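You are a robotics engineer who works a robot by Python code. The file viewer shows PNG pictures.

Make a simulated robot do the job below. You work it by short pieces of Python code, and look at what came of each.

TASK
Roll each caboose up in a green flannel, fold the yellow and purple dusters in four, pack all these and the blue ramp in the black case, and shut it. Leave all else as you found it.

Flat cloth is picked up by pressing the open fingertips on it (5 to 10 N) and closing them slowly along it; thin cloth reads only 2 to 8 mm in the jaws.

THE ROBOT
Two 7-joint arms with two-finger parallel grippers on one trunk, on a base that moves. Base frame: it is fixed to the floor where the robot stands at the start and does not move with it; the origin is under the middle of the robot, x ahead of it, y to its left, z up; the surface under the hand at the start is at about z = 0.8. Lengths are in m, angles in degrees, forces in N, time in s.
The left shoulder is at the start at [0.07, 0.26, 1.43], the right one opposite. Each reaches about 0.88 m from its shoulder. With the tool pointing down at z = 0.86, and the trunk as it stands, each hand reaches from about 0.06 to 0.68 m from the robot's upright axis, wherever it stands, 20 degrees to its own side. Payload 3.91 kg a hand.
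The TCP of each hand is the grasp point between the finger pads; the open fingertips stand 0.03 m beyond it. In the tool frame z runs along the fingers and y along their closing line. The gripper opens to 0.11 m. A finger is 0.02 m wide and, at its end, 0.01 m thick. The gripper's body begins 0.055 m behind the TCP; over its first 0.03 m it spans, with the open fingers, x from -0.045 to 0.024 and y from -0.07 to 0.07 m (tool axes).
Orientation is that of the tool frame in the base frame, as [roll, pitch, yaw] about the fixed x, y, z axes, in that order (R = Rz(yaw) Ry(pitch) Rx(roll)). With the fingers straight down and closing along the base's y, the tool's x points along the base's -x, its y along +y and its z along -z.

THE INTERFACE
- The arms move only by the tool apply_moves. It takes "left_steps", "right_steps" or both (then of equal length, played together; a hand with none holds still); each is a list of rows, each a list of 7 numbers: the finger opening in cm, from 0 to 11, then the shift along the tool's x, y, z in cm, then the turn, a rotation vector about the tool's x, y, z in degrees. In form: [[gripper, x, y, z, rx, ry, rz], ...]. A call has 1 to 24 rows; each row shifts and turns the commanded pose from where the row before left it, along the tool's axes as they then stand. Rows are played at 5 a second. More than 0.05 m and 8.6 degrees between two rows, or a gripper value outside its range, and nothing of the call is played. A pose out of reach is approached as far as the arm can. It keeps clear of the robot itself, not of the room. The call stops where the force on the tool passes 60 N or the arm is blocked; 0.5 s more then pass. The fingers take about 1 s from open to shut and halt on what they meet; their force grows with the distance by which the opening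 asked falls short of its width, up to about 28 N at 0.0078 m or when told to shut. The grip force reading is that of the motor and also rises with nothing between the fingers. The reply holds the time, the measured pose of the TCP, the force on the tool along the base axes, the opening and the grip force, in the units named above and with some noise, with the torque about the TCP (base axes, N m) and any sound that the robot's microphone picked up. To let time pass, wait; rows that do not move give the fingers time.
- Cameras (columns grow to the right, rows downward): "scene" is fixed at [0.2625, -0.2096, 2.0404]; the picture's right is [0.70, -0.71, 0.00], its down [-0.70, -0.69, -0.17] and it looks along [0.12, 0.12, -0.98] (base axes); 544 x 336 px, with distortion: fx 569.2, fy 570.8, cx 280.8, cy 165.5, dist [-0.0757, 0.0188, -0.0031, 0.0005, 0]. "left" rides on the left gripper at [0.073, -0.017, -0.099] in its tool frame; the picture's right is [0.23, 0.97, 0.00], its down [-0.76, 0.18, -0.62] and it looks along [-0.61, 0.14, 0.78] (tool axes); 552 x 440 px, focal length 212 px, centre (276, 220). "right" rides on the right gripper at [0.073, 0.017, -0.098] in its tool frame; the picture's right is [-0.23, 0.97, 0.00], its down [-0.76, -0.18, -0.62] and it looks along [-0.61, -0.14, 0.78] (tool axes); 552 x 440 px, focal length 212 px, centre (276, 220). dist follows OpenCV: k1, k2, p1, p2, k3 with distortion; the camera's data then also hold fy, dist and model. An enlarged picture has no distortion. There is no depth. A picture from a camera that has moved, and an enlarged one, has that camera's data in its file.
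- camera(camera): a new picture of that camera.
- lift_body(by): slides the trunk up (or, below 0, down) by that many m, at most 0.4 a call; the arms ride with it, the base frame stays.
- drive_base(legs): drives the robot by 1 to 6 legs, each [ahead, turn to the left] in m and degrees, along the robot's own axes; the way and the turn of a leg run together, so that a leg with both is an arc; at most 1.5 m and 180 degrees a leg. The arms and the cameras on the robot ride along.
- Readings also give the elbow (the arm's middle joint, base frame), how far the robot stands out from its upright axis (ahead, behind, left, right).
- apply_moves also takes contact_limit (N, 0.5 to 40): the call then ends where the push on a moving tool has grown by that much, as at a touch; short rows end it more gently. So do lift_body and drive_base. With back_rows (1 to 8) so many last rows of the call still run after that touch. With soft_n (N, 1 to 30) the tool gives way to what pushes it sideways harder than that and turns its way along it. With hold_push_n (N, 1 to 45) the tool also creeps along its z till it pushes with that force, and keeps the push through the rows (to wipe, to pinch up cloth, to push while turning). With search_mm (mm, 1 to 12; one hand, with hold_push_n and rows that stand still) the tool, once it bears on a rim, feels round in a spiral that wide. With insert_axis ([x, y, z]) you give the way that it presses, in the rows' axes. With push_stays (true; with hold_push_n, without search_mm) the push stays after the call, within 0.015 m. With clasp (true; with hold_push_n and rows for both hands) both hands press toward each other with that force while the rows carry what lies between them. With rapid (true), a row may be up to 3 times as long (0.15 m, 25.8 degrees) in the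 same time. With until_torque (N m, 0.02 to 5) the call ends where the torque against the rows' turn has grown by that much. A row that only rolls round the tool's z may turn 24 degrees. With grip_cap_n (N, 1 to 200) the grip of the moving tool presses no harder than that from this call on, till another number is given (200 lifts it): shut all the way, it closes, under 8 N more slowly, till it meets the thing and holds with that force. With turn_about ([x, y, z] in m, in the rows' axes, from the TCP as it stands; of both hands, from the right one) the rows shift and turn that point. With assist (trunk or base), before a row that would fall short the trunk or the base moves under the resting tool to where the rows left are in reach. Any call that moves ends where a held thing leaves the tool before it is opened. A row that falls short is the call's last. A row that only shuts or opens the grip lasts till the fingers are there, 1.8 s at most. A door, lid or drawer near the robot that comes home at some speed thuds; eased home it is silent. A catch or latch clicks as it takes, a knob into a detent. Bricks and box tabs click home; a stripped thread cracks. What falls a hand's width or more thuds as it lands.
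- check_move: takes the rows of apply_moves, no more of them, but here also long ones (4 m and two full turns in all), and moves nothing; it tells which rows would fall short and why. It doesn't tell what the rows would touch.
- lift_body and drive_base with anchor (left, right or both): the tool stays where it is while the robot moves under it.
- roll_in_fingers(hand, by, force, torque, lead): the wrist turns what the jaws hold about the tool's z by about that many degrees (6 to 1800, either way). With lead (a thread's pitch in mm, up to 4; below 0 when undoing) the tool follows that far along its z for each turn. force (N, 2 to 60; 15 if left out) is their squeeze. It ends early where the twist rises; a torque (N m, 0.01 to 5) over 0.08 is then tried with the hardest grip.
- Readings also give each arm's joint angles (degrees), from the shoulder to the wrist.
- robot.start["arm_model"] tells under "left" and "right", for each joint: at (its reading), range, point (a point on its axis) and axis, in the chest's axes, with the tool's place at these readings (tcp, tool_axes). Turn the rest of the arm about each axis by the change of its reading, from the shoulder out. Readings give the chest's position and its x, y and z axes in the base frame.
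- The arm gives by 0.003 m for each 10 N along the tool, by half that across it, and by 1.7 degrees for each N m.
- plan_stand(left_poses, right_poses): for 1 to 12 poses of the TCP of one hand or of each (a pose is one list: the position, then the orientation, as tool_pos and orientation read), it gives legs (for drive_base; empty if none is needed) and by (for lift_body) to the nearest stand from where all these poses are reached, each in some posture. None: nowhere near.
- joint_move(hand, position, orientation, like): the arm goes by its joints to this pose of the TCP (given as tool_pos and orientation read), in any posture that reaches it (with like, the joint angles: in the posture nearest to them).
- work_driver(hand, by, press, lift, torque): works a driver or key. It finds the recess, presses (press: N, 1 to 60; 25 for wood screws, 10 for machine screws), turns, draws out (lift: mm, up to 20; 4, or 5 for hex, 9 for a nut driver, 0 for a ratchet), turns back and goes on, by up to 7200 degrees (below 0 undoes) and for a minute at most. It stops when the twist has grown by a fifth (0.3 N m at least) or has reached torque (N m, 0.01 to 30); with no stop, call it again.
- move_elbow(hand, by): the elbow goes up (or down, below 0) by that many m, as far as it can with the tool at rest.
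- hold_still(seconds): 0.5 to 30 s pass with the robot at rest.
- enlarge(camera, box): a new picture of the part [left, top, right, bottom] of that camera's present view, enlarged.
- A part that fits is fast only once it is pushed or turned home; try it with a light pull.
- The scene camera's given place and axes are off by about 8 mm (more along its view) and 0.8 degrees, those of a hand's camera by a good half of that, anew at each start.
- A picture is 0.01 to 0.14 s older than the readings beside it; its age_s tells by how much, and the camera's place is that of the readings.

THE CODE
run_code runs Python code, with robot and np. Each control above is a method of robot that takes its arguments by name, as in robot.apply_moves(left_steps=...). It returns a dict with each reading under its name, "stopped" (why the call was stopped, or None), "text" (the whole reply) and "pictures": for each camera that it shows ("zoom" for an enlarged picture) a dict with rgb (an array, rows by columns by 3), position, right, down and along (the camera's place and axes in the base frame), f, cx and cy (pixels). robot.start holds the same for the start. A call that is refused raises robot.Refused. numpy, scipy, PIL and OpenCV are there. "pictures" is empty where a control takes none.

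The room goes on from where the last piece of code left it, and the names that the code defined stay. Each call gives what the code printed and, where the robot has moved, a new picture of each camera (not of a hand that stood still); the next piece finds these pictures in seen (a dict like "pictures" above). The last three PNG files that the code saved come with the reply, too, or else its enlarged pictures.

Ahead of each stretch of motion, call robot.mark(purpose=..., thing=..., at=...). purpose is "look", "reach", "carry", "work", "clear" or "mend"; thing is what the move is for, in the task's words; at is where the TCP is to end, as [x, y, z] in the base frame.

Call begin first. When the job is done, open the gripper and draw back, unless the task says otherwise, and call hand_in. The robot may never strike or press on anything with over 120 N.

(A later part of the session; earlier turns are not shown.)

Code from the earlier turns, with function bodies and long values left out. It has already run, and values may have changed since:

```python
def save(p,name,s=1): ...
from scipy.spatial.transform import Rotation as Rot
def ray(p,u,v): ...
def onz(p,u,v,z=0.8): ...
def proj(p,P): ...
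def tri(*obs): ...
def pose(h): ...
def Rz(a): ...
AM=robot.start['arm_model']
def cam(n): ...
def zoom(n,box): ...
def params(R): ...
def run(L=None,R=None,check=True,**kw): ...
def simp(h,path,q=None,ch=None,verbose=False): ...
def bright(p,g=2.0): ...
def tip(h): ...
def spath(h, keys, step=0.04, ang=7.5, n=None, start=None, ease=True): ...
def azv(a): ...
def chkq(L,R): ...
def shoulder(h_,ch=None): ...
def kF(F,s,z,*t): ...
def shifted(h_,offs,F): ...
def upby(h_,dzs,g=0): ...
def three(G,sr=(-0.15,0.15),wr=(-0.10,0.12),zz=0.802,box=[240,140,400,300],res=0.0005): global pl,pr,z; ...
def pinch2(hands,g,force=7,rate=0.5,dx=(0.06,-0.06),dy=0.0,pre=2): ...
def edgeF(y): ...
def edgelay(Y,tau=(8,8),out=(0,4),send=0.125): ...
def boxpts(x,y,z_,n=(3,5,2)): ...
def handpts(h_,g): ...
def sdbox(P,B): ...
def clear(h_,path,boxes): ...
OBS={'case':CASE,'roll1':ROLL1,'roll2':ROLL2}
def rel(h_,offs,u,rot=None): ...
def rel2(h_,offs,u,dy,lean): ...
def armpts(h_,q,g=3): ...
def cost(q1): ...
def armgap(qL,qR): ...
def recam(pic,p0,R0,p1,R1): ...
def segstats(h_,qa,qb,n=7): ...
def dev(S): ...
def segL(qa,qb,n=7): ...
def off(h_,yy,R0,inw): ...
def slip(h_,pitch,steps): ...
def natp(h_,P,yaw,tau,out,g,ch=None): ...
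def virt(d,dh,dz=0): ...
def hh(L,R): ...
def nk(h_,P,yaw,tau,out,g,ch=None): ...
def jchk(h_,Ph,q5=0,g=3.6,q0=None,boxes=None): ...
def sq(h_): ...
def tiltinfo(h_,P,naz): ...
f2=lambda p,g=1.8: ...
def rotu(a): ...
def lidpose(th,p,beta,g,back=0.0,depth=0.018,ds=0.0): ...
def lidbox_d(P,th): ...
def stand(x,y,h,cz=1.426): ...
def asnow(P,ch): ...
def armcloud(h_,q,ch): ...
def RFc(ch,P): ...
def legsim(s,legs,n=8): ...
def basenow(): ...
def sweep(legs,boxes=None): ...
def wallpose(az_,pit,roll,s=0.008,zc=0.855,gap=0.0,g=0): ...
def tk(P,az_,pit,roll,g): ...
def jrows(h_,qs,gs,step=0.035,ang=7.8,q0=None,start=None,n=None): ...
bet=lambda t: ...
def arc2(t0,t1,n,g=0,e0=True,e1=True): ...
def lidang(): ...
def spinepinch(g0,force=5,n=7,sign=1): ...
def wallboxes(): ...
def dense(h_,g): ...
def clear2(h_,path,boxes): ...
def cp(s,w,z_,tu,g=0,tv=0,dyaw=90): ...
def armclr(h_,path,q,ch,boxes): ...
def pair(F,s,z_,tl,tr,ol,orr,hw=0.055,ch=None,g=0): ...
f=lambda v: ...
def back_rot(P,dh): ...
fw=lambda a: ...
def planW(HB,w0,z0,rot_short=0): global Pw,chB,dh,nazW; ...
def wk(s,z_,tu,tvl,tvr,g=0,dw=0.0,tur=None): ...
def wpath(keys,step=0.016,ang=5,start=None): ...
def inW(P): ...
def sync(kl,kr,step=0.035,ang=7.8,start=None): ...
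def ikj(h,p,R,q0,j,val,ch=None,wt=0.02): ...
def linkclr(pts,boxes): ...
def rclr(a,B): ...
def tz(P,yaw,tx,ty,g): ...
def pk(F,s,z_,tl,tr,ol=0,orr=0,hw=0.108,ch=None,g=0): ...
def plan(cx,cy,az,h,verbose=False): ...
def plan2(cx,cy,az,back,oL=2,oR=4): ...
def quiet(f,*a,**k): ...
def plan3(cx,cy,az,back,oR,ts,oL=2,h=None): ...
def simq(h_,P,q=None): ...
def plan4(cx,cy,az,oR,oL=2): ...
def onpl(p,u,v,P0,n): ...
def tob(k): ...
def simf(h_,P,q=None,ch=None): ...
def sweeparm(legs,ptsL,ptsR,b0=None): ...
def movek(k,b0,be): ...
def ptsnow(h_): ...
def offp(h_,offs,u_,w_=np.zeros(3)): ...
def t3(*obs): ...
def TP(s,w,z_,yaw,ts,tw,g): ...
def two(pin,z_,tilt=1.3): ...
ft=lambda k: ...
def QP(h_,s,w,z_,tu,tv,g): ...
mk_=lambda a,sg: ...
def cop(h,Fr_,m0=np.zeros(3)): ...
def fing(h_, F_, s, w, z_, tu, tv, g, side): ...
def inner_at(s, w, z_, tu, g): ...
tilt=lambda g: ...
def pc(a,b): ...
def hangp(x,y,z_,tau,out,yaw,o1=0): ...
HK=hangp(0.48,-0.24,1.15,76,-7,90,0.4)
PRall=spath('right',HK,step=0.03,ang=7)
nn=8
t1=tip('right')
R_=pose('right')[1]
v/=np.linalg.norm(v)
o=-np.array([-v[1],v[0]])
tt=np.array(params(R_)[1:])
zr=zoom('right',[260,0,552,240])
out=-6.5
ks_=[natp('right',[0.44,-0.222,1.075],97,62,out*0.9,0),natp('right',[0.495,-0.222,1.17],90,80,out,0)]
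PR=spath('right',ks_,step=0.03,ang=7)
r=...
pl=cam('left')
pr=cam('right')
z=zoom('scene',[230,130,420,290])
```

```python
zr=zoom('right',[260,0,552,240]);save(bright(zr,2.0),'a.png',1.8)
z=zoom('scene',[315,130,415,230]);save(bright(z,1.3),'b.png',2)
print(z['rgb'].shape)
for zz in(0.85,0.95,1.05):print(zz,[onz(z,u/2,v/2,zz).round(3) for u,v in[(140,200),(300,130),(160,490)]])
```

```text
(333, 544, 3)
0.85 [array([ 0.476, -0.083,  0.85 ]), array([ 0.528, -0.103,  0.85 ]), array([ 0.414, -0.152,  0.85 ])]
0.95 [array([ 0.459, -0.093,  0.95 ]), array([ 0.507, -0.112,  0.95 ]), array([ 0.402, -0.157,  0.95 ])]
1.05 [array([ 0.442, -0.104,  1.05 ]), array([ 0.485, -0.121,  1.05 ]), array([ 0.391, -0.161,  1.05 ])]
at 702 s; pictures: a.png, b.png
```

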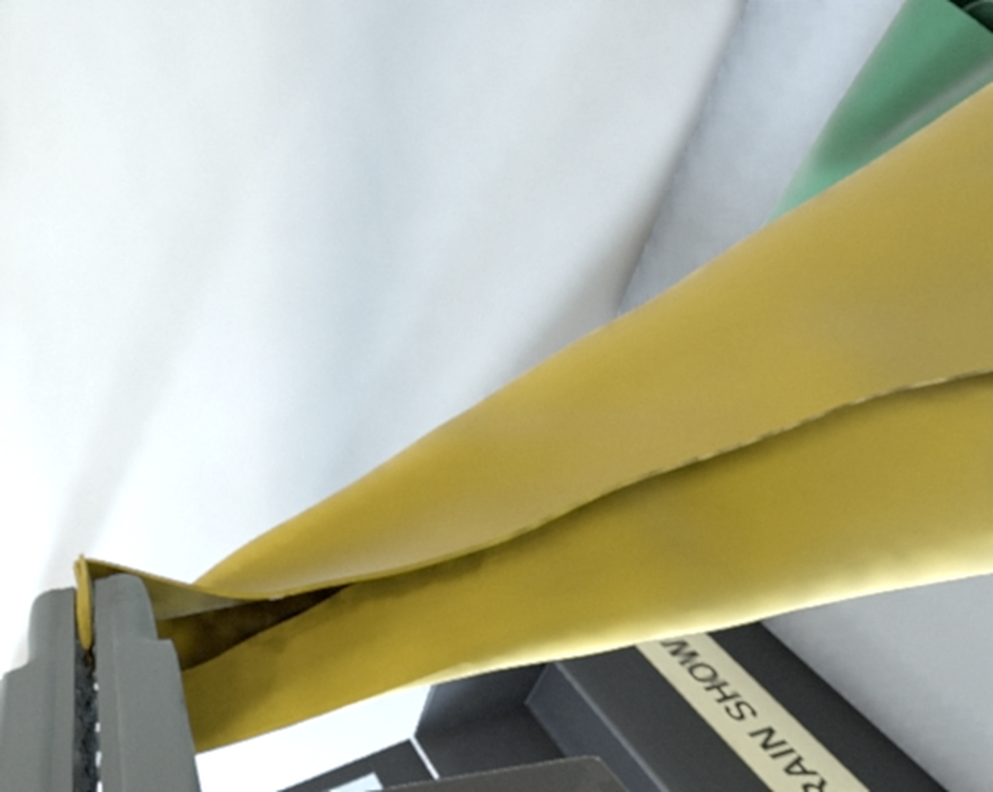

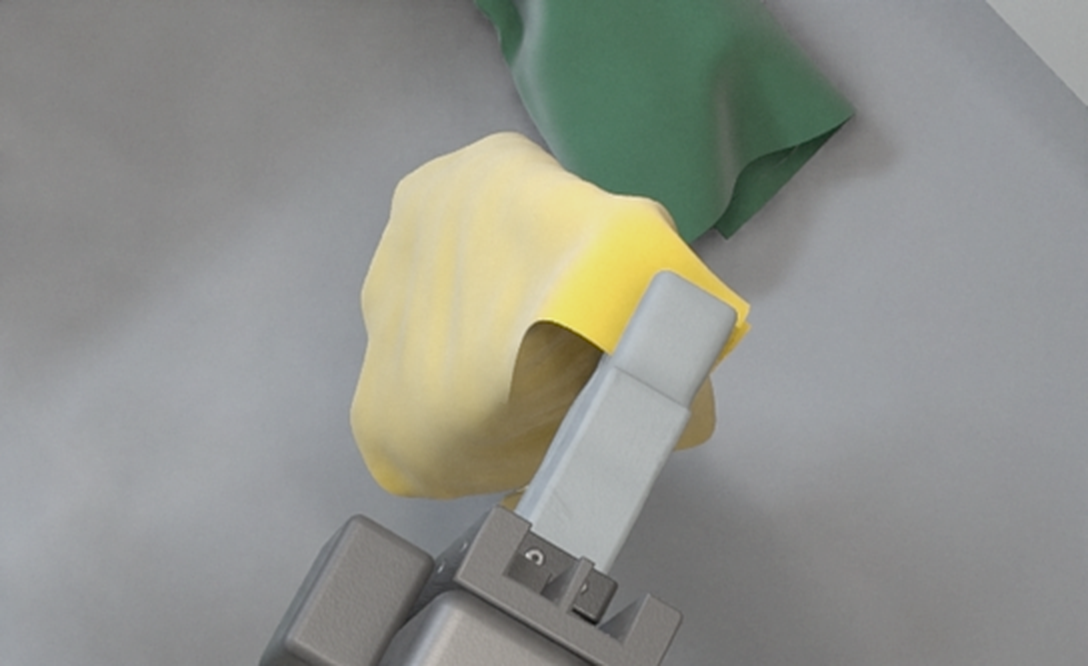

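```python
print(AM['left']['range'],AM['right']['range'])
for zz in(0.88,0.905,0.93):print(zz,onz(z,510/2,500/2,zz).round(3),onz(z,700/2,440/2,zz).round(3))
pl=cam('left');print([onz(pl,268,241,zz).round(3) for zz in(0.80,0.82)])
def hz(P,az,tau,g,roll=0):
    # fingers point along az, tau from straight down; camera underneath (roll 0)
    zt=np.sin(np.radians(tau))*azv(az)+np.array([0,0,-np.cos(np.radians(tau))]);xt=-np.cos(np.radians(tau))*azv(az)+np.array([0,0,-np.sin(np.radians(tau))])
    R=np.c_[xt,np.cross(zt,xt),zt]@Rz(roll);return (np.array(P,float)-0.03*zt,R,g)
for P_,az_,tau in[((0.355,-0.14,0.93),-42,76),((0.36,-0.145,0.93),-48,76),((0.36,-0.15,0.93),-38,70)]:
    PL=spath('left',[hz((0.37,-0.095,0.895),-50,48,3),hz(P_,az_,tau,3)],step=0.03,ang=7.5);simf('left',PL);clear('left',PL,OBS);print(chkq(PL,None),hh(PL,[(*pose('right'),0)]*len(PL)).min())
```

```text
[[-66.0, 170.0], [-23.0, 147.0], [-147.0, 147.0], [2.0, 144.0], [-84.0, 84.0], [-115.0, 115.0], [-172.0, 172.0]] [[-66.0, 170.0], [-23.0, 147.0], [-147.0, 147.0], [2.0, 144.0], [-84.0, 84.0], [-115.0, 115.0], [-172.0, 172.0]]
0.88 [ 0.484 -0.231  0.88 ] [ 0.538 -0.26   0.88 ]
0.905 [ 0.479 -0.231  0.905] [ 0.533 -0.259  0.905]
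0.93 [ 0.475 -0.23   0.93 ] [ 0.527 -0.258  0.93 ]
[array([ 0.532, -0.233,  0.8  ]), array([ 0.503, -0.199,  0.82 ])]
left 9 err 0.0 j2 margin -0.0 near sing None j4 107.0 j5 -21.0 -11.0 j6 -75.0 -4.0 wall 0.629 {'lid': 0.168, 'rail': 0.305} end [-24.  -7. -21.  97. -11.  -4. -17.] [-0.05  0.17  1.08]
left {'case': (0.022, 1), 'roll1': (0.183, 1), 'roll2': (0.059, 5), 'wall': 0.324, 'minz': 0.8624}
every row is in reach 0.174
left 9 err 0.0 j2 margin -0.0 near sing None j4 107.0 j5 -21.0 -18.0 j6 -75.0 -7.0 wall 0.629 {'lid': 0.168, 'rail': 0.305} end [-22.  -7. -16.  97. -21.  -7. -16.] [-0.03  0.17  1.07]
left {'case': (0.022, 1), 'roll1': (0.183, 1), 'roll2': (0.059, 5), 'wall': 0.321, 'minz': 0.8623}
every row is in reach 0.175
left 9 err 0.0 j2 margin -0.0 near sing None j4 107.0 j5 -22.0 3.0 j6 -75.0 -12.0 wall 0.629 {'lid': 0.167, 'rail': 0.304} end [-23.  -7. -29.  99.   3. -12. -17.] [-0.04  0.16  1.07]
left {'case': (0.021, 1), 'roll1': (0.183, 1), 'roll2': (0.061, 5), 'wall': 0.313, 'minz': 0.8617}
every row is in reach 0.157
at 702 s; pictures: scene
```

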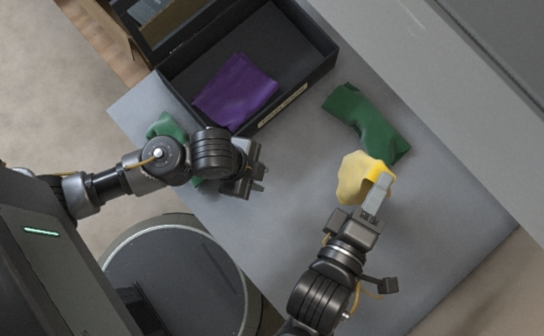

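```python
PL=spath('left',[hz((0.39,-0.11,0.895),-50,48,3),hz((0.408,-0.182,0.93),-40,76,3)],step=0.03,ang=7.5);simf('left',PL);clear('left',PL,OBS)
robot.mark(purpose='reach',thing='yellow duster',at=[0.46,-0.215,0.935])
r=run(L=PL)
pl=cam('left');z=zoom('scene',[295,130,415,250])
save(np.rot90(bright(pl,1.4),2),'a.png',2);save(bright(z,1.3),'b.png',2)
```

```text
left 10 err 0.0 j2 margin -0.0 near sing None j4 105.0 j5 -20.0 1.0 j6 -75.0 -5.0 wall 0.624 {'lid': 0.168, 'rail': 0.301} end [-13.  -7. -30.  89.   1.  -5. -13.] [0.02 0.15 1.06]
left {'case': (0.023, 1), 'roll1': (0.175, 10), 'roll2': (0.067, 4), 'wall': 0.284, 'minz': 0.862}
left 10 rows; err 0.0 elbow [0.   0.15 1.06] [0.05 0.16 1.06] j5pt y 0.0 j5 -20.0 1.0 j6 -75.0 end q [-13.  -7. -30.  89.   1.  -5. -13.]
check: every row is in reach
  !! stops so far: 1
left [0.3858, -0.1629, 0.9386] [179.9, 76.1, 140.0] F [0.0, 0.4, 0.5] w 0.0293 gf 0.0 el [0.0151, 0.151, 1.062] q [-13.5, -7.6, -29.0, 89.3, 0.5, -5.2, -13.3]
right [0.4666, -0.229, 1.1749] [-99.8, 2.3, -75.8] F [-0.1, 0.1, 0.1] w 0.0026 gf 28.0 el [0.022, -0.33, 1.0531] q [0.1, 3.9, -15.7, 127.0, -13.1, -44.6, -76.1]
t 704.8 base [-0.0266, -0.0397, -9.9] chest [-0.0281, -0.0399, 1.431] out [0.55, 0.28, 0.32, 0.34]
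at 705 s; pictures: scene, left, a.png, b.png
```

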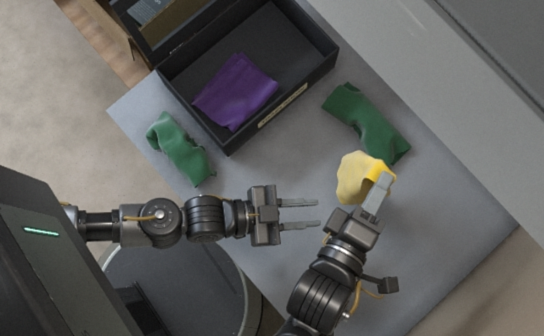

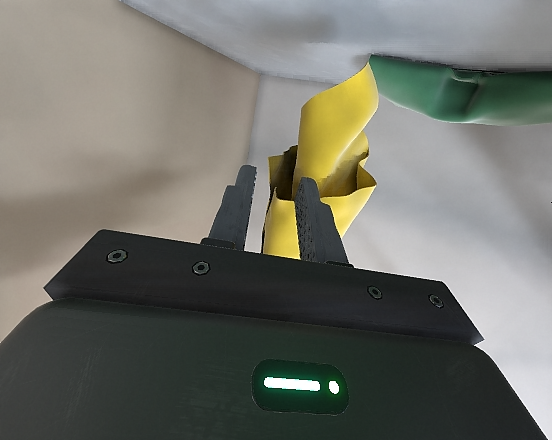

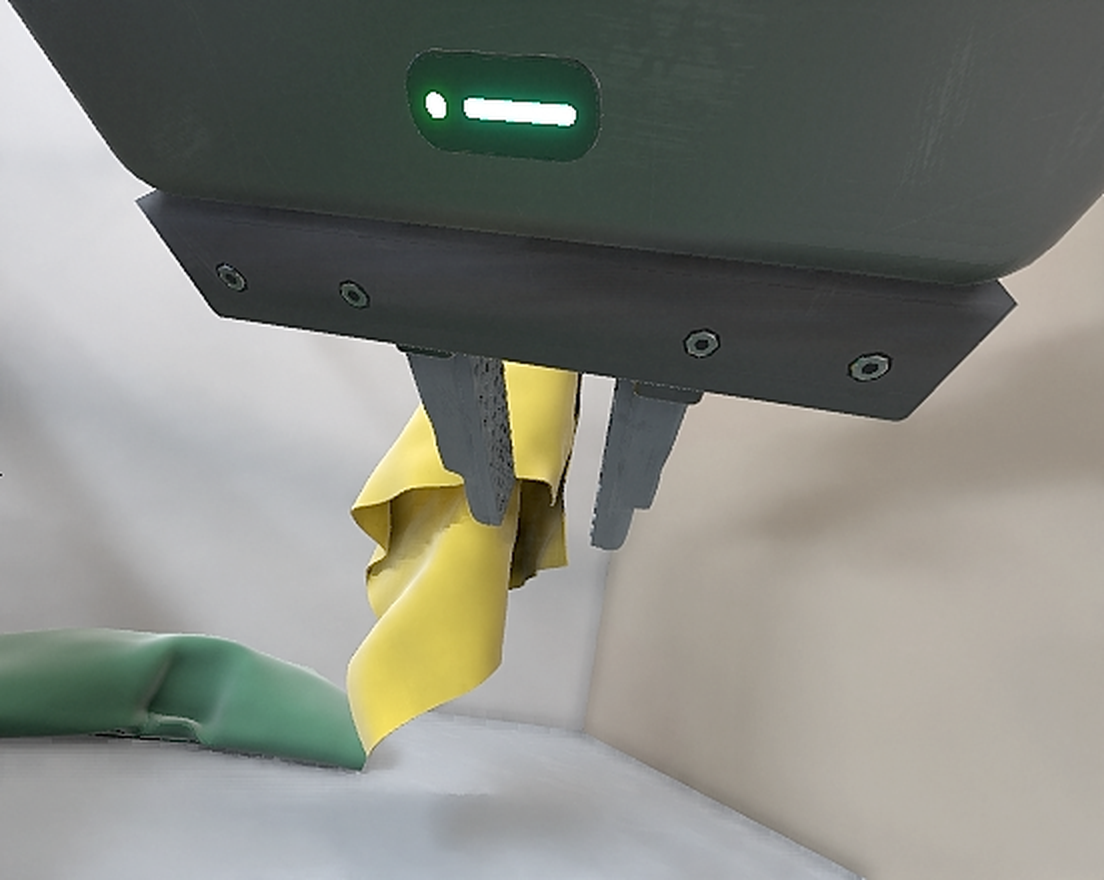

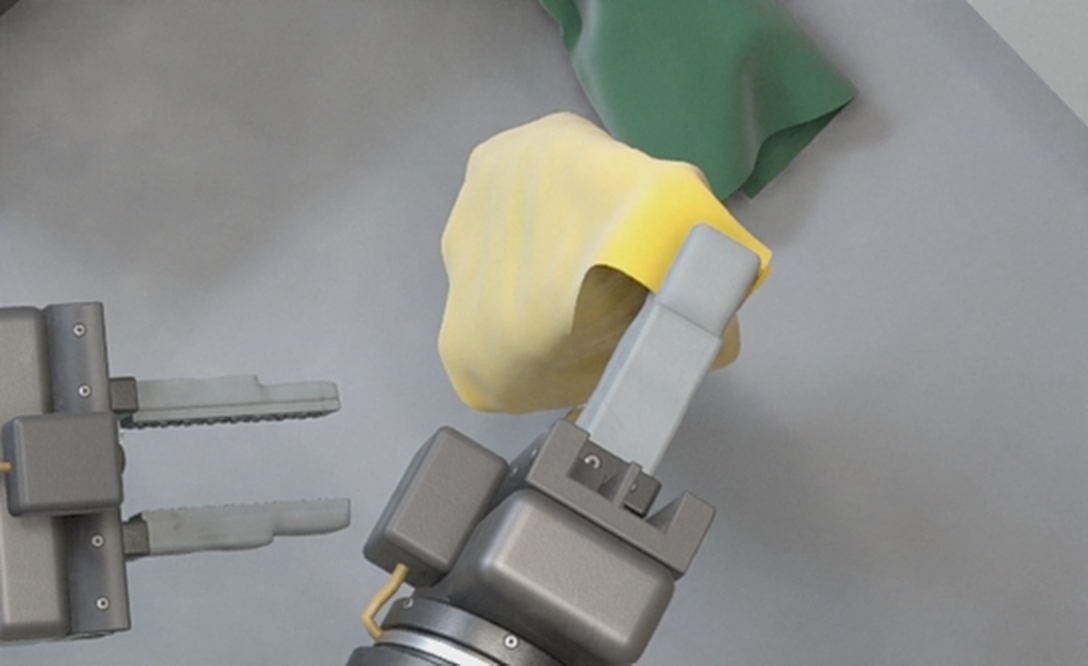

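```python
zl=zoom('left',[235,120,345,270]);im=np.rot90(bright(zl,1.7),2);save(np.ascontiguousarray(im),'a.png',2.2);print(zl['rgb'].shape)
zr=zoom('right',[432,20,552,200]);save(bright(zr,2.0),'b.png',1.8);print(zr['rgb'].shape)
```

```text
(440, 552, 3)
(440, 552, 3)
at 705 s; pictures: a.png, b.png
```

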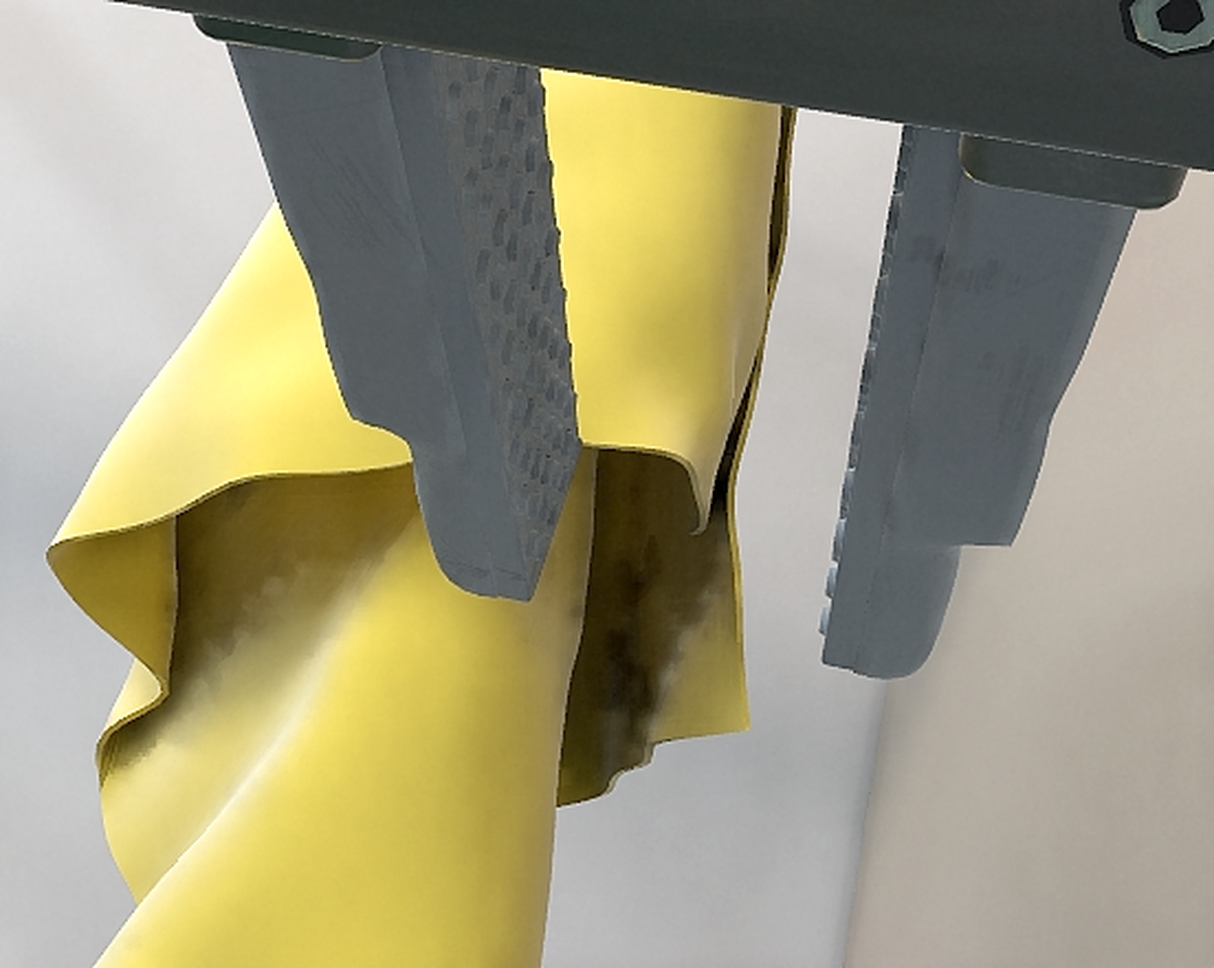

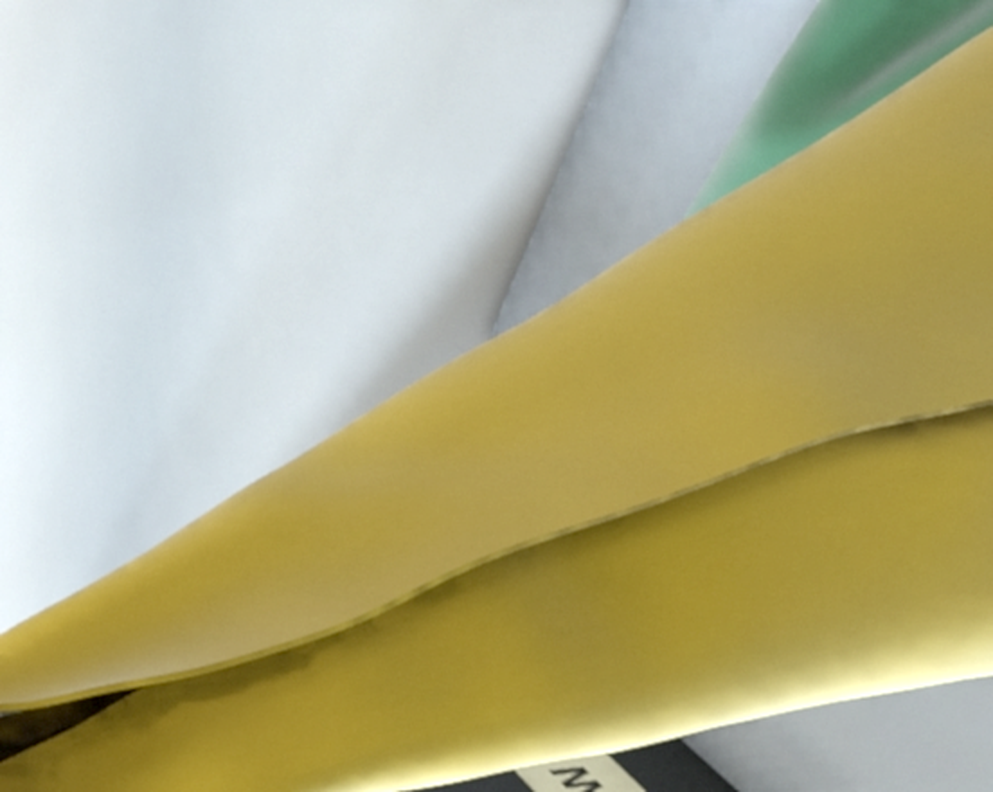

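```python
def uv(u,v,s=2.2):return 551-u/s,439-v/s
o,d=ray(zl,*uv(748,729));tR=tip('right')
for t in np.arange(0.18,0.27,0.01):
    P=o+t*d;print(round(t,2),P.round(3),'dist to grip',round(np.linalg.norm(P-tR),3),'scene',(proj(z,P)*2).round(),'right',(proj(zr,P)*1.8).round())
print()
for (u,v) in[(795,110),(785,270),(755,380),(733,480)]:
    o,d=ray(zl,*uv(u,v));print((u,v),[(round(t,2),(proj(zr,o+t*d)*1.8).round().tolist()) for t in np.arange(0.19,0.28,0.02)])
```

```text
0.18 [ 0.43  -0.21   0.919] dist to grip 0.259 scene [437. 470.] right [1859.  511.]
0.19 [ 0.438 -0.216  0.92 ] dist to grip 0.256 scene [465. 466.] right [1820.  439.]
0.2 [ 0.445 -0.222  0.922] dist to grip 0.253 scene [493. 462.] right [1781.  368.]
0.21 [ 0.453 -0.228  0.923] dist to grip 0.25 scene [522. 458.] right [1742.  297.]
0.22 [ 0.461 -0.234  0.925] dist to grip 0.248 scene [550. 453.] right [1704.  227.]
0.23 [ 0.469 -0.24   0.926] dist to grip 0.246 scene [578. 449.] right [1666.  156.]
0.24 [ 0.477 -0.246  0.927] dist to grip 0.244 scene [607. 445.] right [1627.   86.]
0.25 [ 0.485 -0.252  0.929] dist to grip 0.243 scene [635. 441.] right [1589.   16.]
0.26 [ 0.493 -0.258  0.93 ] dist to grip 0.242 scene [664. 437.] right [1551.  -54.]
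0.27 [ 0.501 -0.264  0.932] dist to grip 0.242 scene [692. 432.] right [1514. -123.]

(795, 110) [(np.float64(0.19), [1163.0, 859.0]), (np.float64(0.21), [1034.0, 770.0]), (np.float64(0.23), [908.0, 683.0]), (np.float64(0.25), [785.0, 598.0]), (np.float64(0.27), [665.0, 515.0])]
(785, 270) [(np.float64(0.19), [1306.0, 737.0]), (np.float64(0.21), [1186.0, 634.0]), (np.float64(0.23), [1069.0, 533.0]), (np.float64(0.25), [954.0, 434.0]), (np.float64(0.27), [842.0, 337.0])]
(755, 380) [(np.float64(0.19), [1383.0, 660.0]), (np.float64(0.21), [1271.0, 550.0]), (np.float64(0.23), [1162.0, 443.0]), (np.float64(0.25), [1056.0, 338.0]), (np.float64(0.27), [951.0, 235.0])]
(733, 480) [(np.float64(0.19), [1467.0, 596.0]), (np.float64(0.21), [1363.0, 480.0]), (np.float64(0.23), [1261.0, 366.0]), (np.float64(0.25), [1162.0, 256.0]), (np.float64(0.27), [1064.0, 147.0])]
at 705 s; pictures: none, as the robot has not moved
```

```python
o,d=ray(zl,*uv(785,270));P1=o+0.255*d
o,d=ray(zl,*uv(795,110));P0=o+0.272*d;print(P0.round(3),P1.round(3),tR.round(3),(proj(zr,P0)*1.8).round())
for t in(0.275,0.28,0.285):print((proj(zr,o+t*d)*1.8).round(),(o+t*d).round(3))
o,d=ray(zl,*uv(697,533))
for t in np.arange(0.2,0.26,0.01):print('C1',(o+t*d).round(3),(proj(z,o+t*d)*2).round())
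o,d=ray(zl,*uv(655,450))
for t in np.arange(0.17,0.24,0.01):print('bulge',(o+t*d).round(3),(proj(z,o+t*d)*2).round())
o,d=ray(zl,*uv(555,760))
for t in np.arange(0.19,0.27,0.01):print('tongue',(o+t*d).round(3))
```

```text
[ 0.477 -0.228  1.043] [ 0.475 -0.232  1.008] [ 0.495 -0.222  1.17 ] [653. 507.]
[636. 495.] [ 0.48  -0.23   1.044]
[606. 475.] [ 0.483 -0.232  1.047]
[577. 455.] [ 0.487 -0.234  1.05 ]
C1 [ 0.449 -0.209  0.946] [480. 421.]
C1 [ 0.457 -0.214  0.949] [509. 414.]
C1 [ 0.465 -0.22   0.951] [537. 408.]
C1 [ 0.473 -0.225  0.954] [565. 401.]
C1 [ 0.481 -0.23   0.957] [594. 395.]
C1 [ 0.489 -0.236  0.959] [622. 388.]
bulge [ 0.426 -0.185  0.947] [386. 418.]
bulge [ 0.435 -0.19   0.95 ] [414. 410.]
bulge [ 0.443 -0.195  0.953] [441. 403.]
bulge [ 0.451 -0.2    0.956] [469. 395.]
bulge [ 0.459 -0.205  0.959] [497. 387.]
bulge [ 0.467 -0.21   0.962] [525. 379.]
bulge [ 0.475 -0.215  0.965] [553. 371.]
tongue [ 0.452 -0.197  0.911]
tongue [ 0.46  -0.202  0.912]
tongue [ 0.469 -0.207  0.913]
tongue [ 0.478 -0.212  0.914]
tongue [ 0.486 -0.217  0.915]
tongue [ 0.495 -0.222  0.916]
tongue [ 0.503 -0.227  0.916]
tongue [ 0.512 -0.232  0.917]
tongue [ 0.521 -0.237  0.918]
at 705 s; pictures: none, as the robot has not moved
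```

```python
K2=np.array([0.468,-0.240,0.926]);azg=-30;tg=80
kg=hz(K2+0.025*azv(azg)+0.004*azv(azg+90)+[0,0,0.010],azg,tg,3.0);ka=(kg[0]-0.042*kg[1][:,2],kg[1],3.0)
PL=spath('left',[ka],step=0.02,ang=5);simf('left',PL+[kg]);print(hh(PL+[kg],[(*pose('right'),0)]*(len(PL)+1)).min())
zl0=zl
r=run(L=PL)
zl=zoom('left',[225,110,335,260]);im=np.rot90(bright(zl,1.7),2);save(np.ascontiguousarray(im),'a.png',2.2)
```

```text
left 6 err 0.0 j2 margin -0.1 near sing None j4 88.0 j5 5.0 38.0 j6 -4.0 -1.0 wall 0.576 {'lid': 0.208, 'rail': 0.361} end [ 12. -10. -60.  61.  38.  -2.  13.] [0.16 0.1  1.07]
0.113
left 5 rows; err 0.0 elbow [0.03 0.12 1.06] [0.11 0.15 1.06] j5pt y -0.08 j5 5.0 35.0 j6 -4.0 end q [  3.  -8. -55.  73.  35.  -1.   4.]
check: every row is in reach
  !! stops so far: 1
left [0.4302, -0.2135, 0.9487] [179.2, 80.3, 149.3] F [0.2, 0.4, 0.4] w 0.0293 gf 0.1 el [0.116, 0.125, 1.061] q [4.1, -7.1, -57.1, 72.3, 36.9, -1.8, 5.3]
right [0.4665, -0.2289, 1.1748] [-99.8, 2.3, -75.8] F [-0.1, -0.1, 0.3] w 0.0026 gf 28.2 el [0.022, -0.33, 1.0531] q [0.1, 3.9, -15.7, 127.0, -13.2, -44.6, -76.1]
t 707.1 base [-0.0266, -0.0397, -9.9] chest [-0.0282, -0.0398, 1.4307] out [0.55, 0.28, 0.32, 0.34]
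at 708 s; pictures: scene, left, a.png
```

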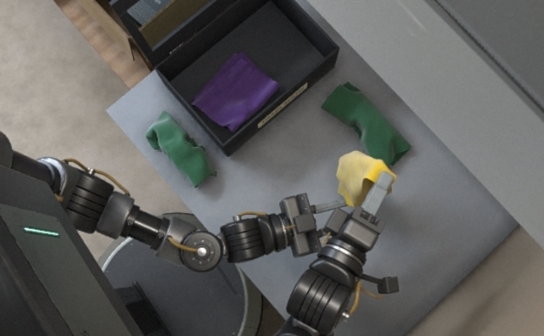

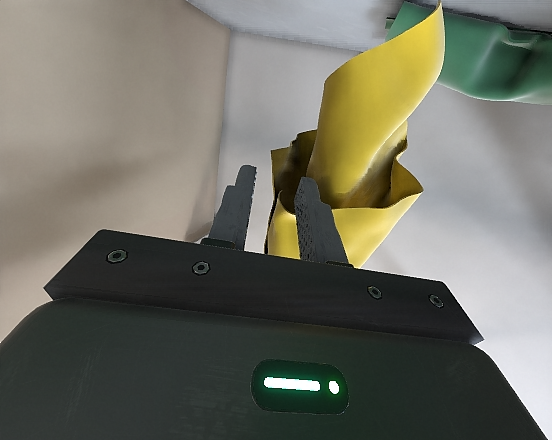

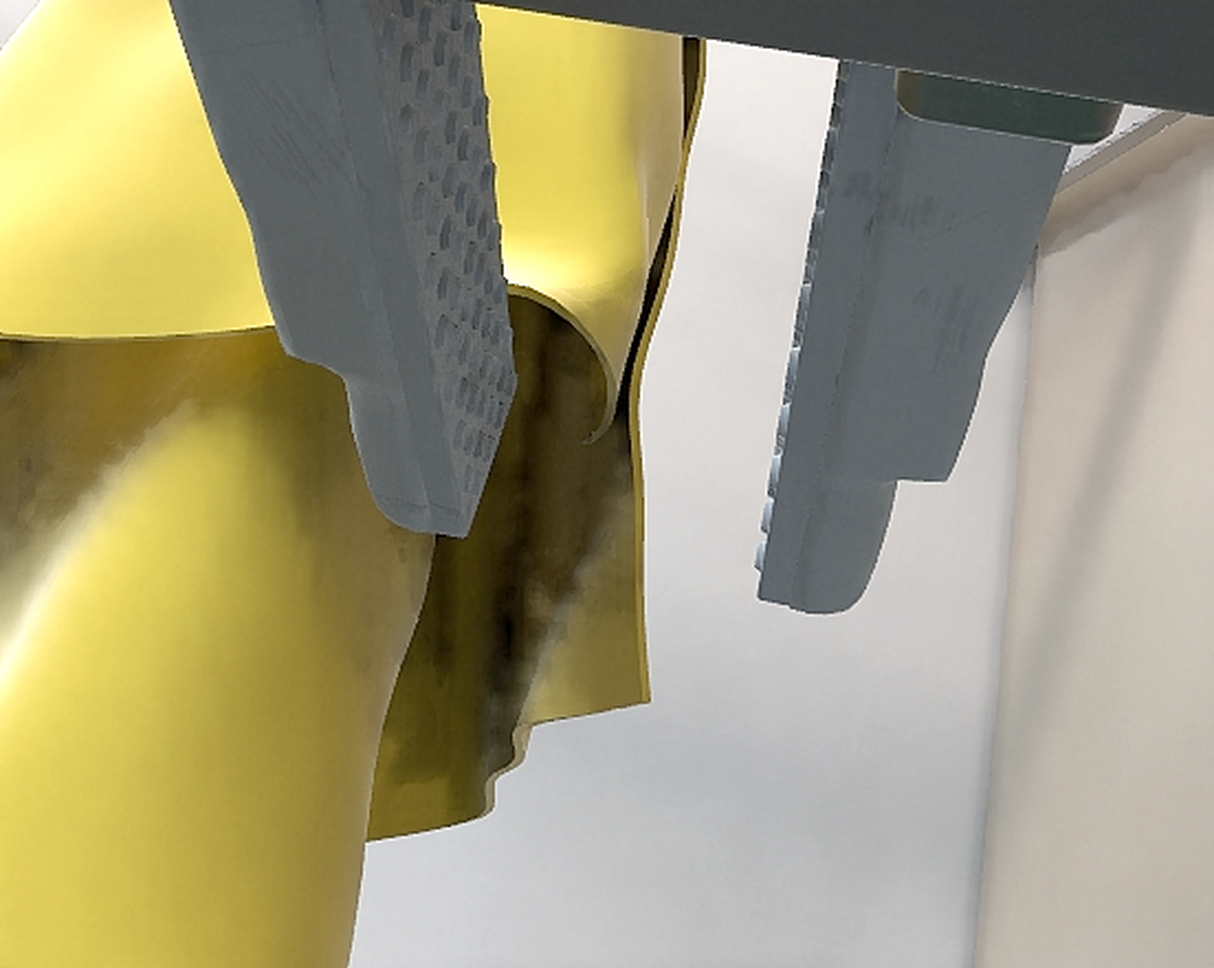

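```python
p_,R_=pose('left');tl=tip('left')
for nm,a,b in[('K2',(748,729),(649,701)),('lip',(655,742),(528,725)),('lip2',(610,792),(488,815)),('C1',(697,533),(588,441))]:
    X,res=tri((zl0,*uv(*a)),(zl,*uv(*b)));print(nm,X.round(3),res,'in tool from tips',(R_.T@(X-tl)).round(3))
print(tl,R_.round(2))
```

```text
K2 [ 0.478 -0.247  0.928] [0.0001, 0.0001] in tool from tips [ 0.011 -0.005  0.031]
lip [ 0.491 -0.238  0.923] [0.0, 0.0] in tool from tips [0.015 0.009 0.038]
lip2 [ 0.508 -0.242  0.914] [0.0007, 0.0007] in tool from tips [0.021 0.014 0.057]
C1 [ 0.489 -0.236  0.959] [0.0, 0.0] in tool from tips [-0.021  0.01   0.029]
[ 0.4558 -0.2282  0.9436] [[-0.14  0.5   0.85]
 [ 0.09  0.87 -0.49]
 [-0.99  0.   -0.17]]
at 708 s; pictures: none, as the robot has not moved
```

```python
kg=hz(tl+R_@[0.003,0.0065,0.052],-28,80,3.0)
PL=spath('left',[(p_+R_@[0.002,0.004,0.025],R_,3.0),kg],step=0.018,ang=5);simf('left',PL)
r=run(L=PL)
zl=zoom('left',[225,110,335,260]);save(np.ascontiguousarray(np.rot90(bright(zl,1.7),2)),'a.png',1.6)
```

```text
left 5 err 0.0 j2 margin -0.1 near sing None j4 71.0 j5 36.0 43.0 j6 -4.0 -1.0 wall 0.568 {'lid': 0.2, 'rail': 0.357} end [ 15. -10. -65.  56.  43.  -4.  19.] [0.17 0.09 1.08]
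left 5 rows; err 0.0 elbow [0.12 0.09 1.06] [0.17 0.12 1.08] j5pt y -0.11 j5 36.0 43.0 j6 -4.0 end q [ 15. -10. -65.  56.  43.  -4.  19.]
check: every row is in reach
  !! stops so far: 1
left [0.477, -0.234, 0.9367] [-178.0, 79.9, 153.6] F [0.6, 0.7, 0.5] w 0.0293 gf 0.0 el [0.228, 0.097, 1.096] q [25.6, -7.7, -91.7, 51.7, 55.3, -19.8, 40.4]
right [0.4666, -0.2288, 1.1748] [-99.8, 2.3, -75.8] F [-0.2, -0.2, 0.1] w 0.0026 gf 27.9 el [0.022, -0.33, 1.0531] q [0.1, 3.9, -15.7, 127.0, -13.1, -44.6, -76.1]
t 710.5 base [-0.0266, -0.0397, -9.9] chest [-0.0281, -0.0396, 1.4309] out [0.57, 0.28, 0.32, 0.34]
at 711 s; pictures: scene, left, a.png
```

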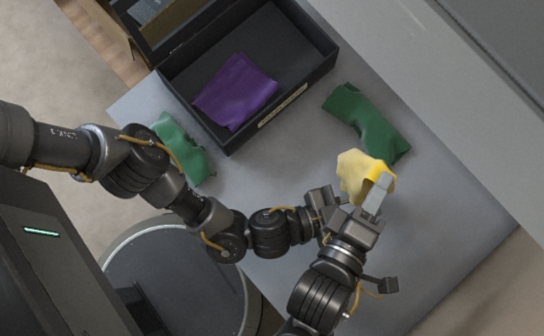

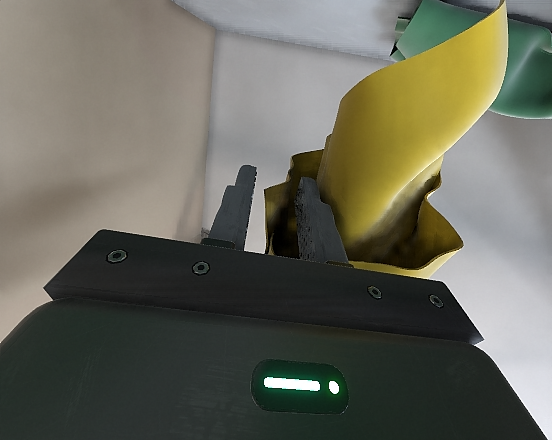

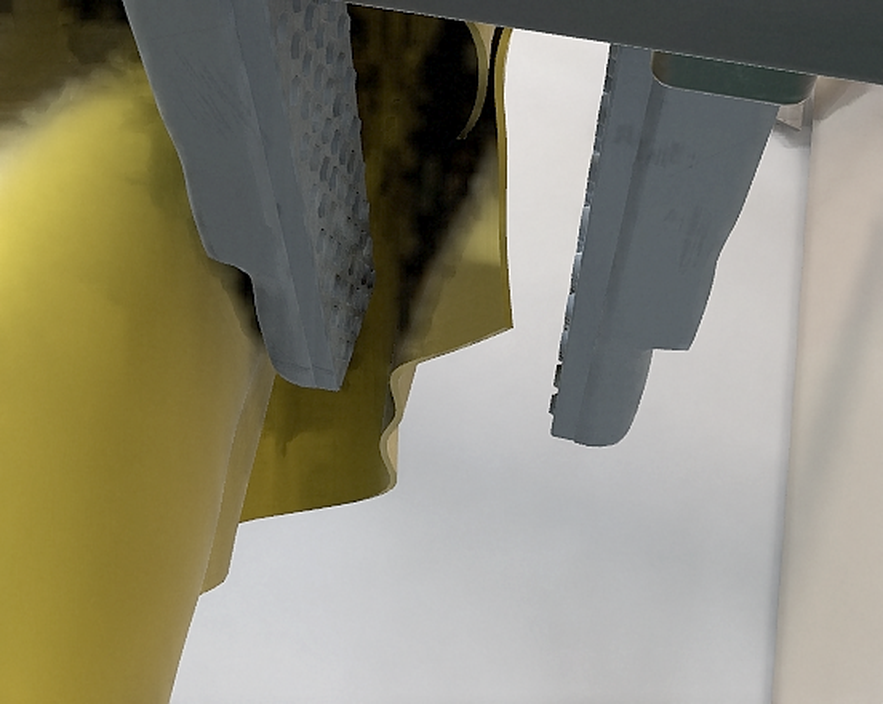

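```python
p_,R_=pose('left');tl=tip('left');K2=np.array([0.478,-0.247,0.928]);print((R_.T@(K2-tl)).round(3),(np.array([551,439])-proj(zl,K2))*1.6)
PL=[(p_,R_,g) for g in(2.2,1.4,0.6,0,0)]
r=run(L=PL,check=False)
zl=zoom('left',[225,110,335,260]);save(np.ascontiguousarray(np.rot90(bright(zl,1.7),2)),'a.png',1.6)
```

```text
[ 0.007 -0.011 -0.022] [528.2503 333.5332]
  !! stops so far: 1
left [0.477, -0.2346, 0.9368] [-178.4, 79.8, 153.7] F [0.4, 0.6, 0.4] w 0.0019 gf 28.1 el [0.227, 0.094, 1.096] q [25.5, -8.1, -91.5, 51.2, 55.6, -20.0, 40.2]
right [0.4665, -0.229, 1.1748] [-99.8, 2.3, -75.8] F [-0.1, -0.2, 0.2] w 0.0026 gf 28.1 el [0.022, -0.33, 1.0531] q [0.1, 3.9, -15.7, 127.0, -13.1, -44.6, -76.1]
t 717.9 base [-0.0266, -0.0397, -9.9] chest [-0.0283, -0.0398, 1.4309] out [0.56, 0.28, 0.32, 0.34]
at 718 s; pictures: scene, left, a.png
```

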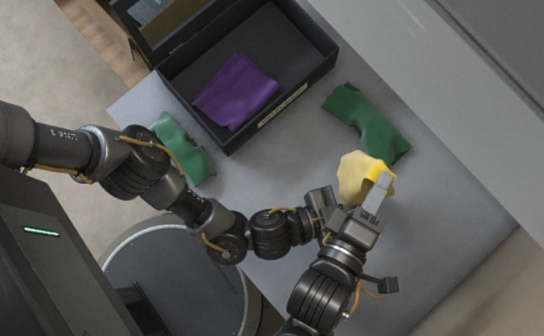

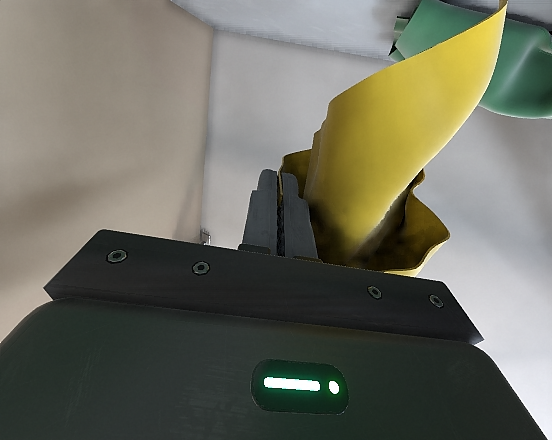

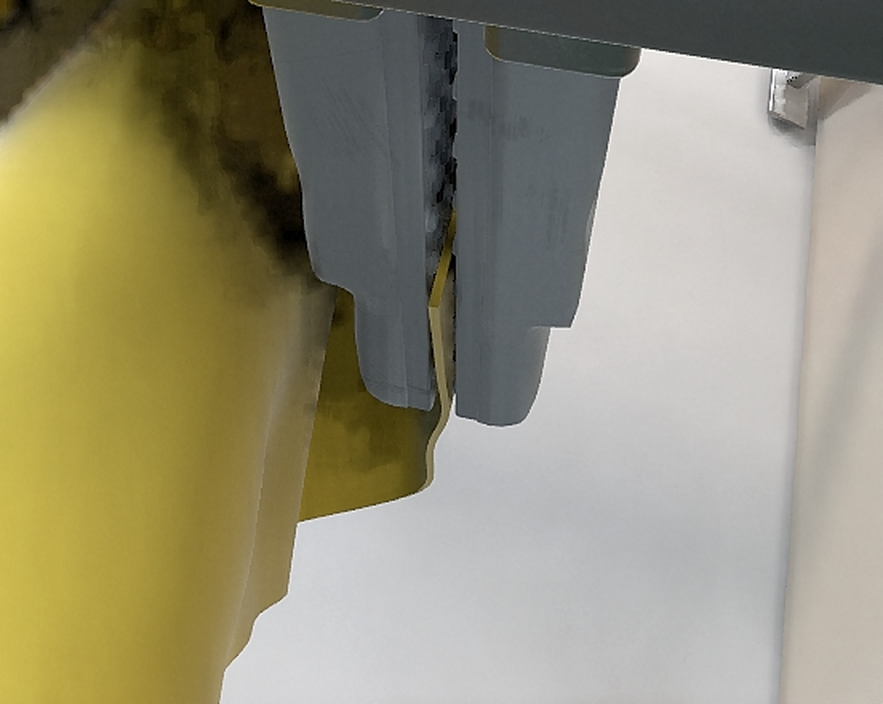

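```python
def nz(h_,P,tau,out,roll,g=0,ch=None):
    # fingers in the arm's plane, tilted tau; roll 0 = camera underneath/behind, 180 = camera on top/in front, +90 = camera to the right
    v=(np.array(P)-shoulder(h_,ch))[:2];az=np.degrees(np.arctan2(v[1],v[0]));k=natp(h_,P,az,tau,out,g,ch);zt=k[1][:,2]
    x=-np.cos(np.radians(tau))*azv(az)+np.array([0,0,-np.sin(np.radians(tau))]);x-=(x@zt)*zt;x/=np.linalg.norm(x)
    R=Rot.from_rotvec(-np.radians(roll)*zt).as_matrix()@np.c_[x,np.cross(zt,x),zt];return (k[0],R,g)
print(nz('right',tip('right'),80,-6.5,90)[1].round(2),pose('right')[1].round(2))
def spread(oL,oR,xe=0.0):
    return [(hz((0.45,-0.212,0.935),-37,77,0,roll=0),nz('right',(0.487,-0.25,1.155),77,oR,102)),
      (nz('left',(0.445,-0.135,0.968),68,oL,-35),nz('right',(0.477,-0.283,1.128),72,oR,128)),
      (nz('left',(0.50+xe/2,-0.078,1.03),63,oL,-70),nz('right',(0.467+xe/2,-0.287,1.092),66,oR,158)),
      (nz('left',(0.54+xe,-0.062,1.07),63,oL,-85),nz('right',(0.46+xe,-0.28,1.07),62,oR,175))]
for oL,oR in((3,-5),(6,-3),(0,-7)):
    KS=spread(oL,oR);L1,R1=wpath(KS,step=0.028,ang=7.5);simf('left',L1);simf('right',R1);print(chkq(L1,R1),hh(L1,R1).min())
print([round(float(np.linalg.norm(a[0]+0.03*a[1][:,2]-b[0]-0.03*b[1][:,2])),3) for a,b in zip(L1,R1)]);print(KS[-1][0][1].round(2),KS[-1][1][1].round(2));clear('left',L1,OBS)
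```

```text
[[ 0.25 -0.17  0.95]
 [-0.97 -0.03  0.25]
 [-0.01 -0.99 -0.17]] [[ 0.25 -0.17  0.95]
 [-0.97 -0.    0.25]
 [-0.04 -0.98 -0.17]]
left 16 err 0.0 j2 margin 8.2 near sing None j4 115.0 j5 50.0 57.0 j6 -64.0 -21.0 wall 0.596 {'lid': -0.017, 'rail': 0.233} end [  55.   29. -109.  115.   50.  -64.  -39.] [0.39 0.31 1.23]
right 16 err 0.0 j2 margin 11.5 near sing None j4 128.0 j5 -13.0 -7.0 j6 -55.0 -45.0 wall 0.08 {'lid': 0.497, 'rail': 0.291} end [  -3.   14.  -18.  125.   -7.  -55. -155.] [-0.01 -0.39  1.06]
every row is in reach 0.107
left 16 err 0.0 j2 margin 8.2 near sing None j4 114.0 j5 55.0 64.0 j6 -66.0 -21.0 wall 0.596 {'lid': -0.019, 'rail': 0.237} end [  53.   27. -108.  114.   59.  -66.  -49.] [0.38 0.3  1.21]
right 16 err 0.0 j2 margin 9.4 near sing None j4 129.0 j5 -12.0 -3.0 j6 -56.0 -45.0 wall 0.102 {'lid': 0.496, 'rail': 0.292} end [  -4.   11.  -18.  126.   -3.  -56. -162.] [-0.01 -0.37  1.06]
every row is in reach 0.107
left 16 err 0.0 j2 margin 8.2 near sing None j4 115.0 j5 42.0 56.0 j6 -62.0 -21.0 wall 0.596 {'lid': -0.015, 'rail': 0.229} end [  57.   31. -109.  115.   42.  -62.  -31.] [0.39 0.32 1.24]
right 16 err 0.0 j2 margin 11.9 near sing None j4 128.0 j5 -13.0 -11.0 j6 -54.0 -45.0 wall 0.061 {'lid': 0.498, 'rail': 0.291} end [  -2.   17.  -19.  125.  -11.  -54. -149.] [-0.01 -0.41  1.06]
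every row is in reach 0.107
[0.235, 0.229, 0.226, 0.223, 0.222, 0.221, 0.221, 0.221, 0.219, 0.217, 0.216, 0.217, 0.221, 0.224, 0.229, 0.232]
[[ 0.47  0.43  0.77]
 [ 0.88 -0.15 -0.45]
 [-0.08  0.89 -0.45]] [[ 0.48  0.11  0.87]
 [-0.06 -0.99  0.15]
 [ 0.88 -0.12 -0.46]]
left {'case': (0.044, 8), 'roll1': (0.115, 1), 'roll2': (0.093, 8), 'wall': 0.222, 'minz': 0.862}
at 718 s; pictures: scene
```

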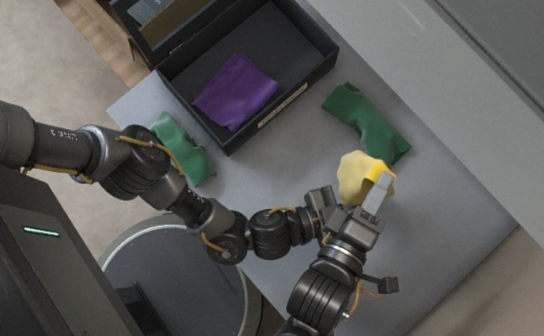

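```python
KS=spread(3,-3)
for k1L in(hz((0.45,-0.212,0.935),-40,77,0),hz((0.44,-0.19,0.94),-44,75,0),hz((0.435,-0.16,0.955),-46,71,0,roll=12)):
    PL=spath('left',[k1L],step=0.025);q=quiet(simp,'left',PL)[0];print('reach',q.round())
    for v in np.arange(q[2],0,12):
        q2,e,pts=ikj('left',k1L[0],k1L[1],q,2,v);q=q2;print('   ',q2.round(),round(e,4),pts[3].round(3),'margin',round(q2[1]+7+0.23*max(q2[0],0),1))
```

```text
reach [ 27.   7. -98.  76.  52. -23.  35.]
    [ 27.   7. -98.  76.  52. -23.  35.] 0.0 [0.252 0.192 1.09 ] margin 20.3
    [ 20.   7. -86.  78.  45. -17.  28.] 0.0 [0.22  0.197 1.076] margin 18.7
    [ 14.   6. -74.  79.  37. -13.  20.] 0.0 [0.185 0.196 1.065] margin 16.0
    [  8.   3. -62.  80.  29.  -9.  12.] 0.0 [0.149 0.187 1.057] margin 12.0
    [  2.  -1. -50.  81.  19.  -6.   4.] 0.0 [0.113 0.171 1.054] margin 6.8
    [ -3.  -6. -38.  81.   9.  -5.  -5.] 0.0 [0.08  0.147 1.056] margin 1.2
    [ -7. -12. -26.  82.  -2.  -4. -15.] 0.0 [0.053 0.116 1.063] margin -5.1
    [-10. -19. -14.  81. -12.  -5. -24.] 0.0 [0.033 0.081 1.076] margin -12.1
    [-10. -23.  -7.  81. -18.  -6. -29.] 0.0 [0.027 0.061 1.084] margin -16.0
reach [ 28.  13. -99.  85.  49. -24.  35.]
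    [ 28.  13. -99.  85.  49. -24.  35.] 0.0 [0.266 0.23  1.098] margin 26.6
    [ 21.  13. -87.  86.  41. -20.  28.] 0.0 [0.232 0.236 1.082] margin 25.2
    [ 15.  12. -75.  87.  33. -16.  21.] 0.0 [0.196 0.236 1.069] margin 22.4
    [  8.  10. -63.  87.  25. -14.  14.] 0.0 [0.158 0.227 1.059] margin 18.4
    [  2.   6. -51.  88.  16. -12.   6.] 0.0 [0.119 0.211 1.053] margin 13.0
    [ -4.   0. -39.  88.   6. -10.  -2.] 0.0 [0.083 0.186 1.052] margin 7.1
    [ -8.  -7. -27.  88.  -5. -10. -10.] 0.0 [0.052 0.152 1.056] margin 0.5
    [-11. -14. -15.  88. -15. -11. -19.] 0.0 [0.029 0.113 1.067] margin -7.1
    [-12. -22.  -3.  87. -26. -14. -27.] 0.0 [0.017 0.07  1.083] margin -15.1
reach [  33.   19. -103.   95.   47.  -31.   24.]
    [  33.   19. -103.   95.   47.  -31.   24.] 0.0 [0.291 0.267 1.118] margin 33.9
    [ 25.  20. -91.  96.  40. -28.  18.] 0.0 [0.256 0.276 1.099] margin 32.8
    [ 18.  19. -79.  97.  32. -25.  12.] 0.0 [0.219 0.278 1.083] margin 30.2
    [ 11.  17. -67.  97.  24. -23.   6.] 0.0 [0.179 0.272 1.069] margin 26.3
    [  4.  13. -55.  98.  15. -21.  -1.] 0.0 [0.138 0.257 1.059] margin 20.9
    [ -2.   8. -43.  98.   6. -20.  -8.] 0.0 [0.098 0.232 1.053] margin 14.7
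    [ -8.   1. -31.  98.  -4. -20. -15.] 0.0 [0.061 0.198 1.052] margin 7.8
    [-11.  -7. -19.  98. -15. -21. -23.] 0.0 [0.031 0.154 1.059] margin -0.5
    [-14. -16.  -7.  97. -25. -23. -31.] 0.0 [0.011 0.105 1.072] margin -9.4
at 718 s; pictures: none, as the robot has not moved
```

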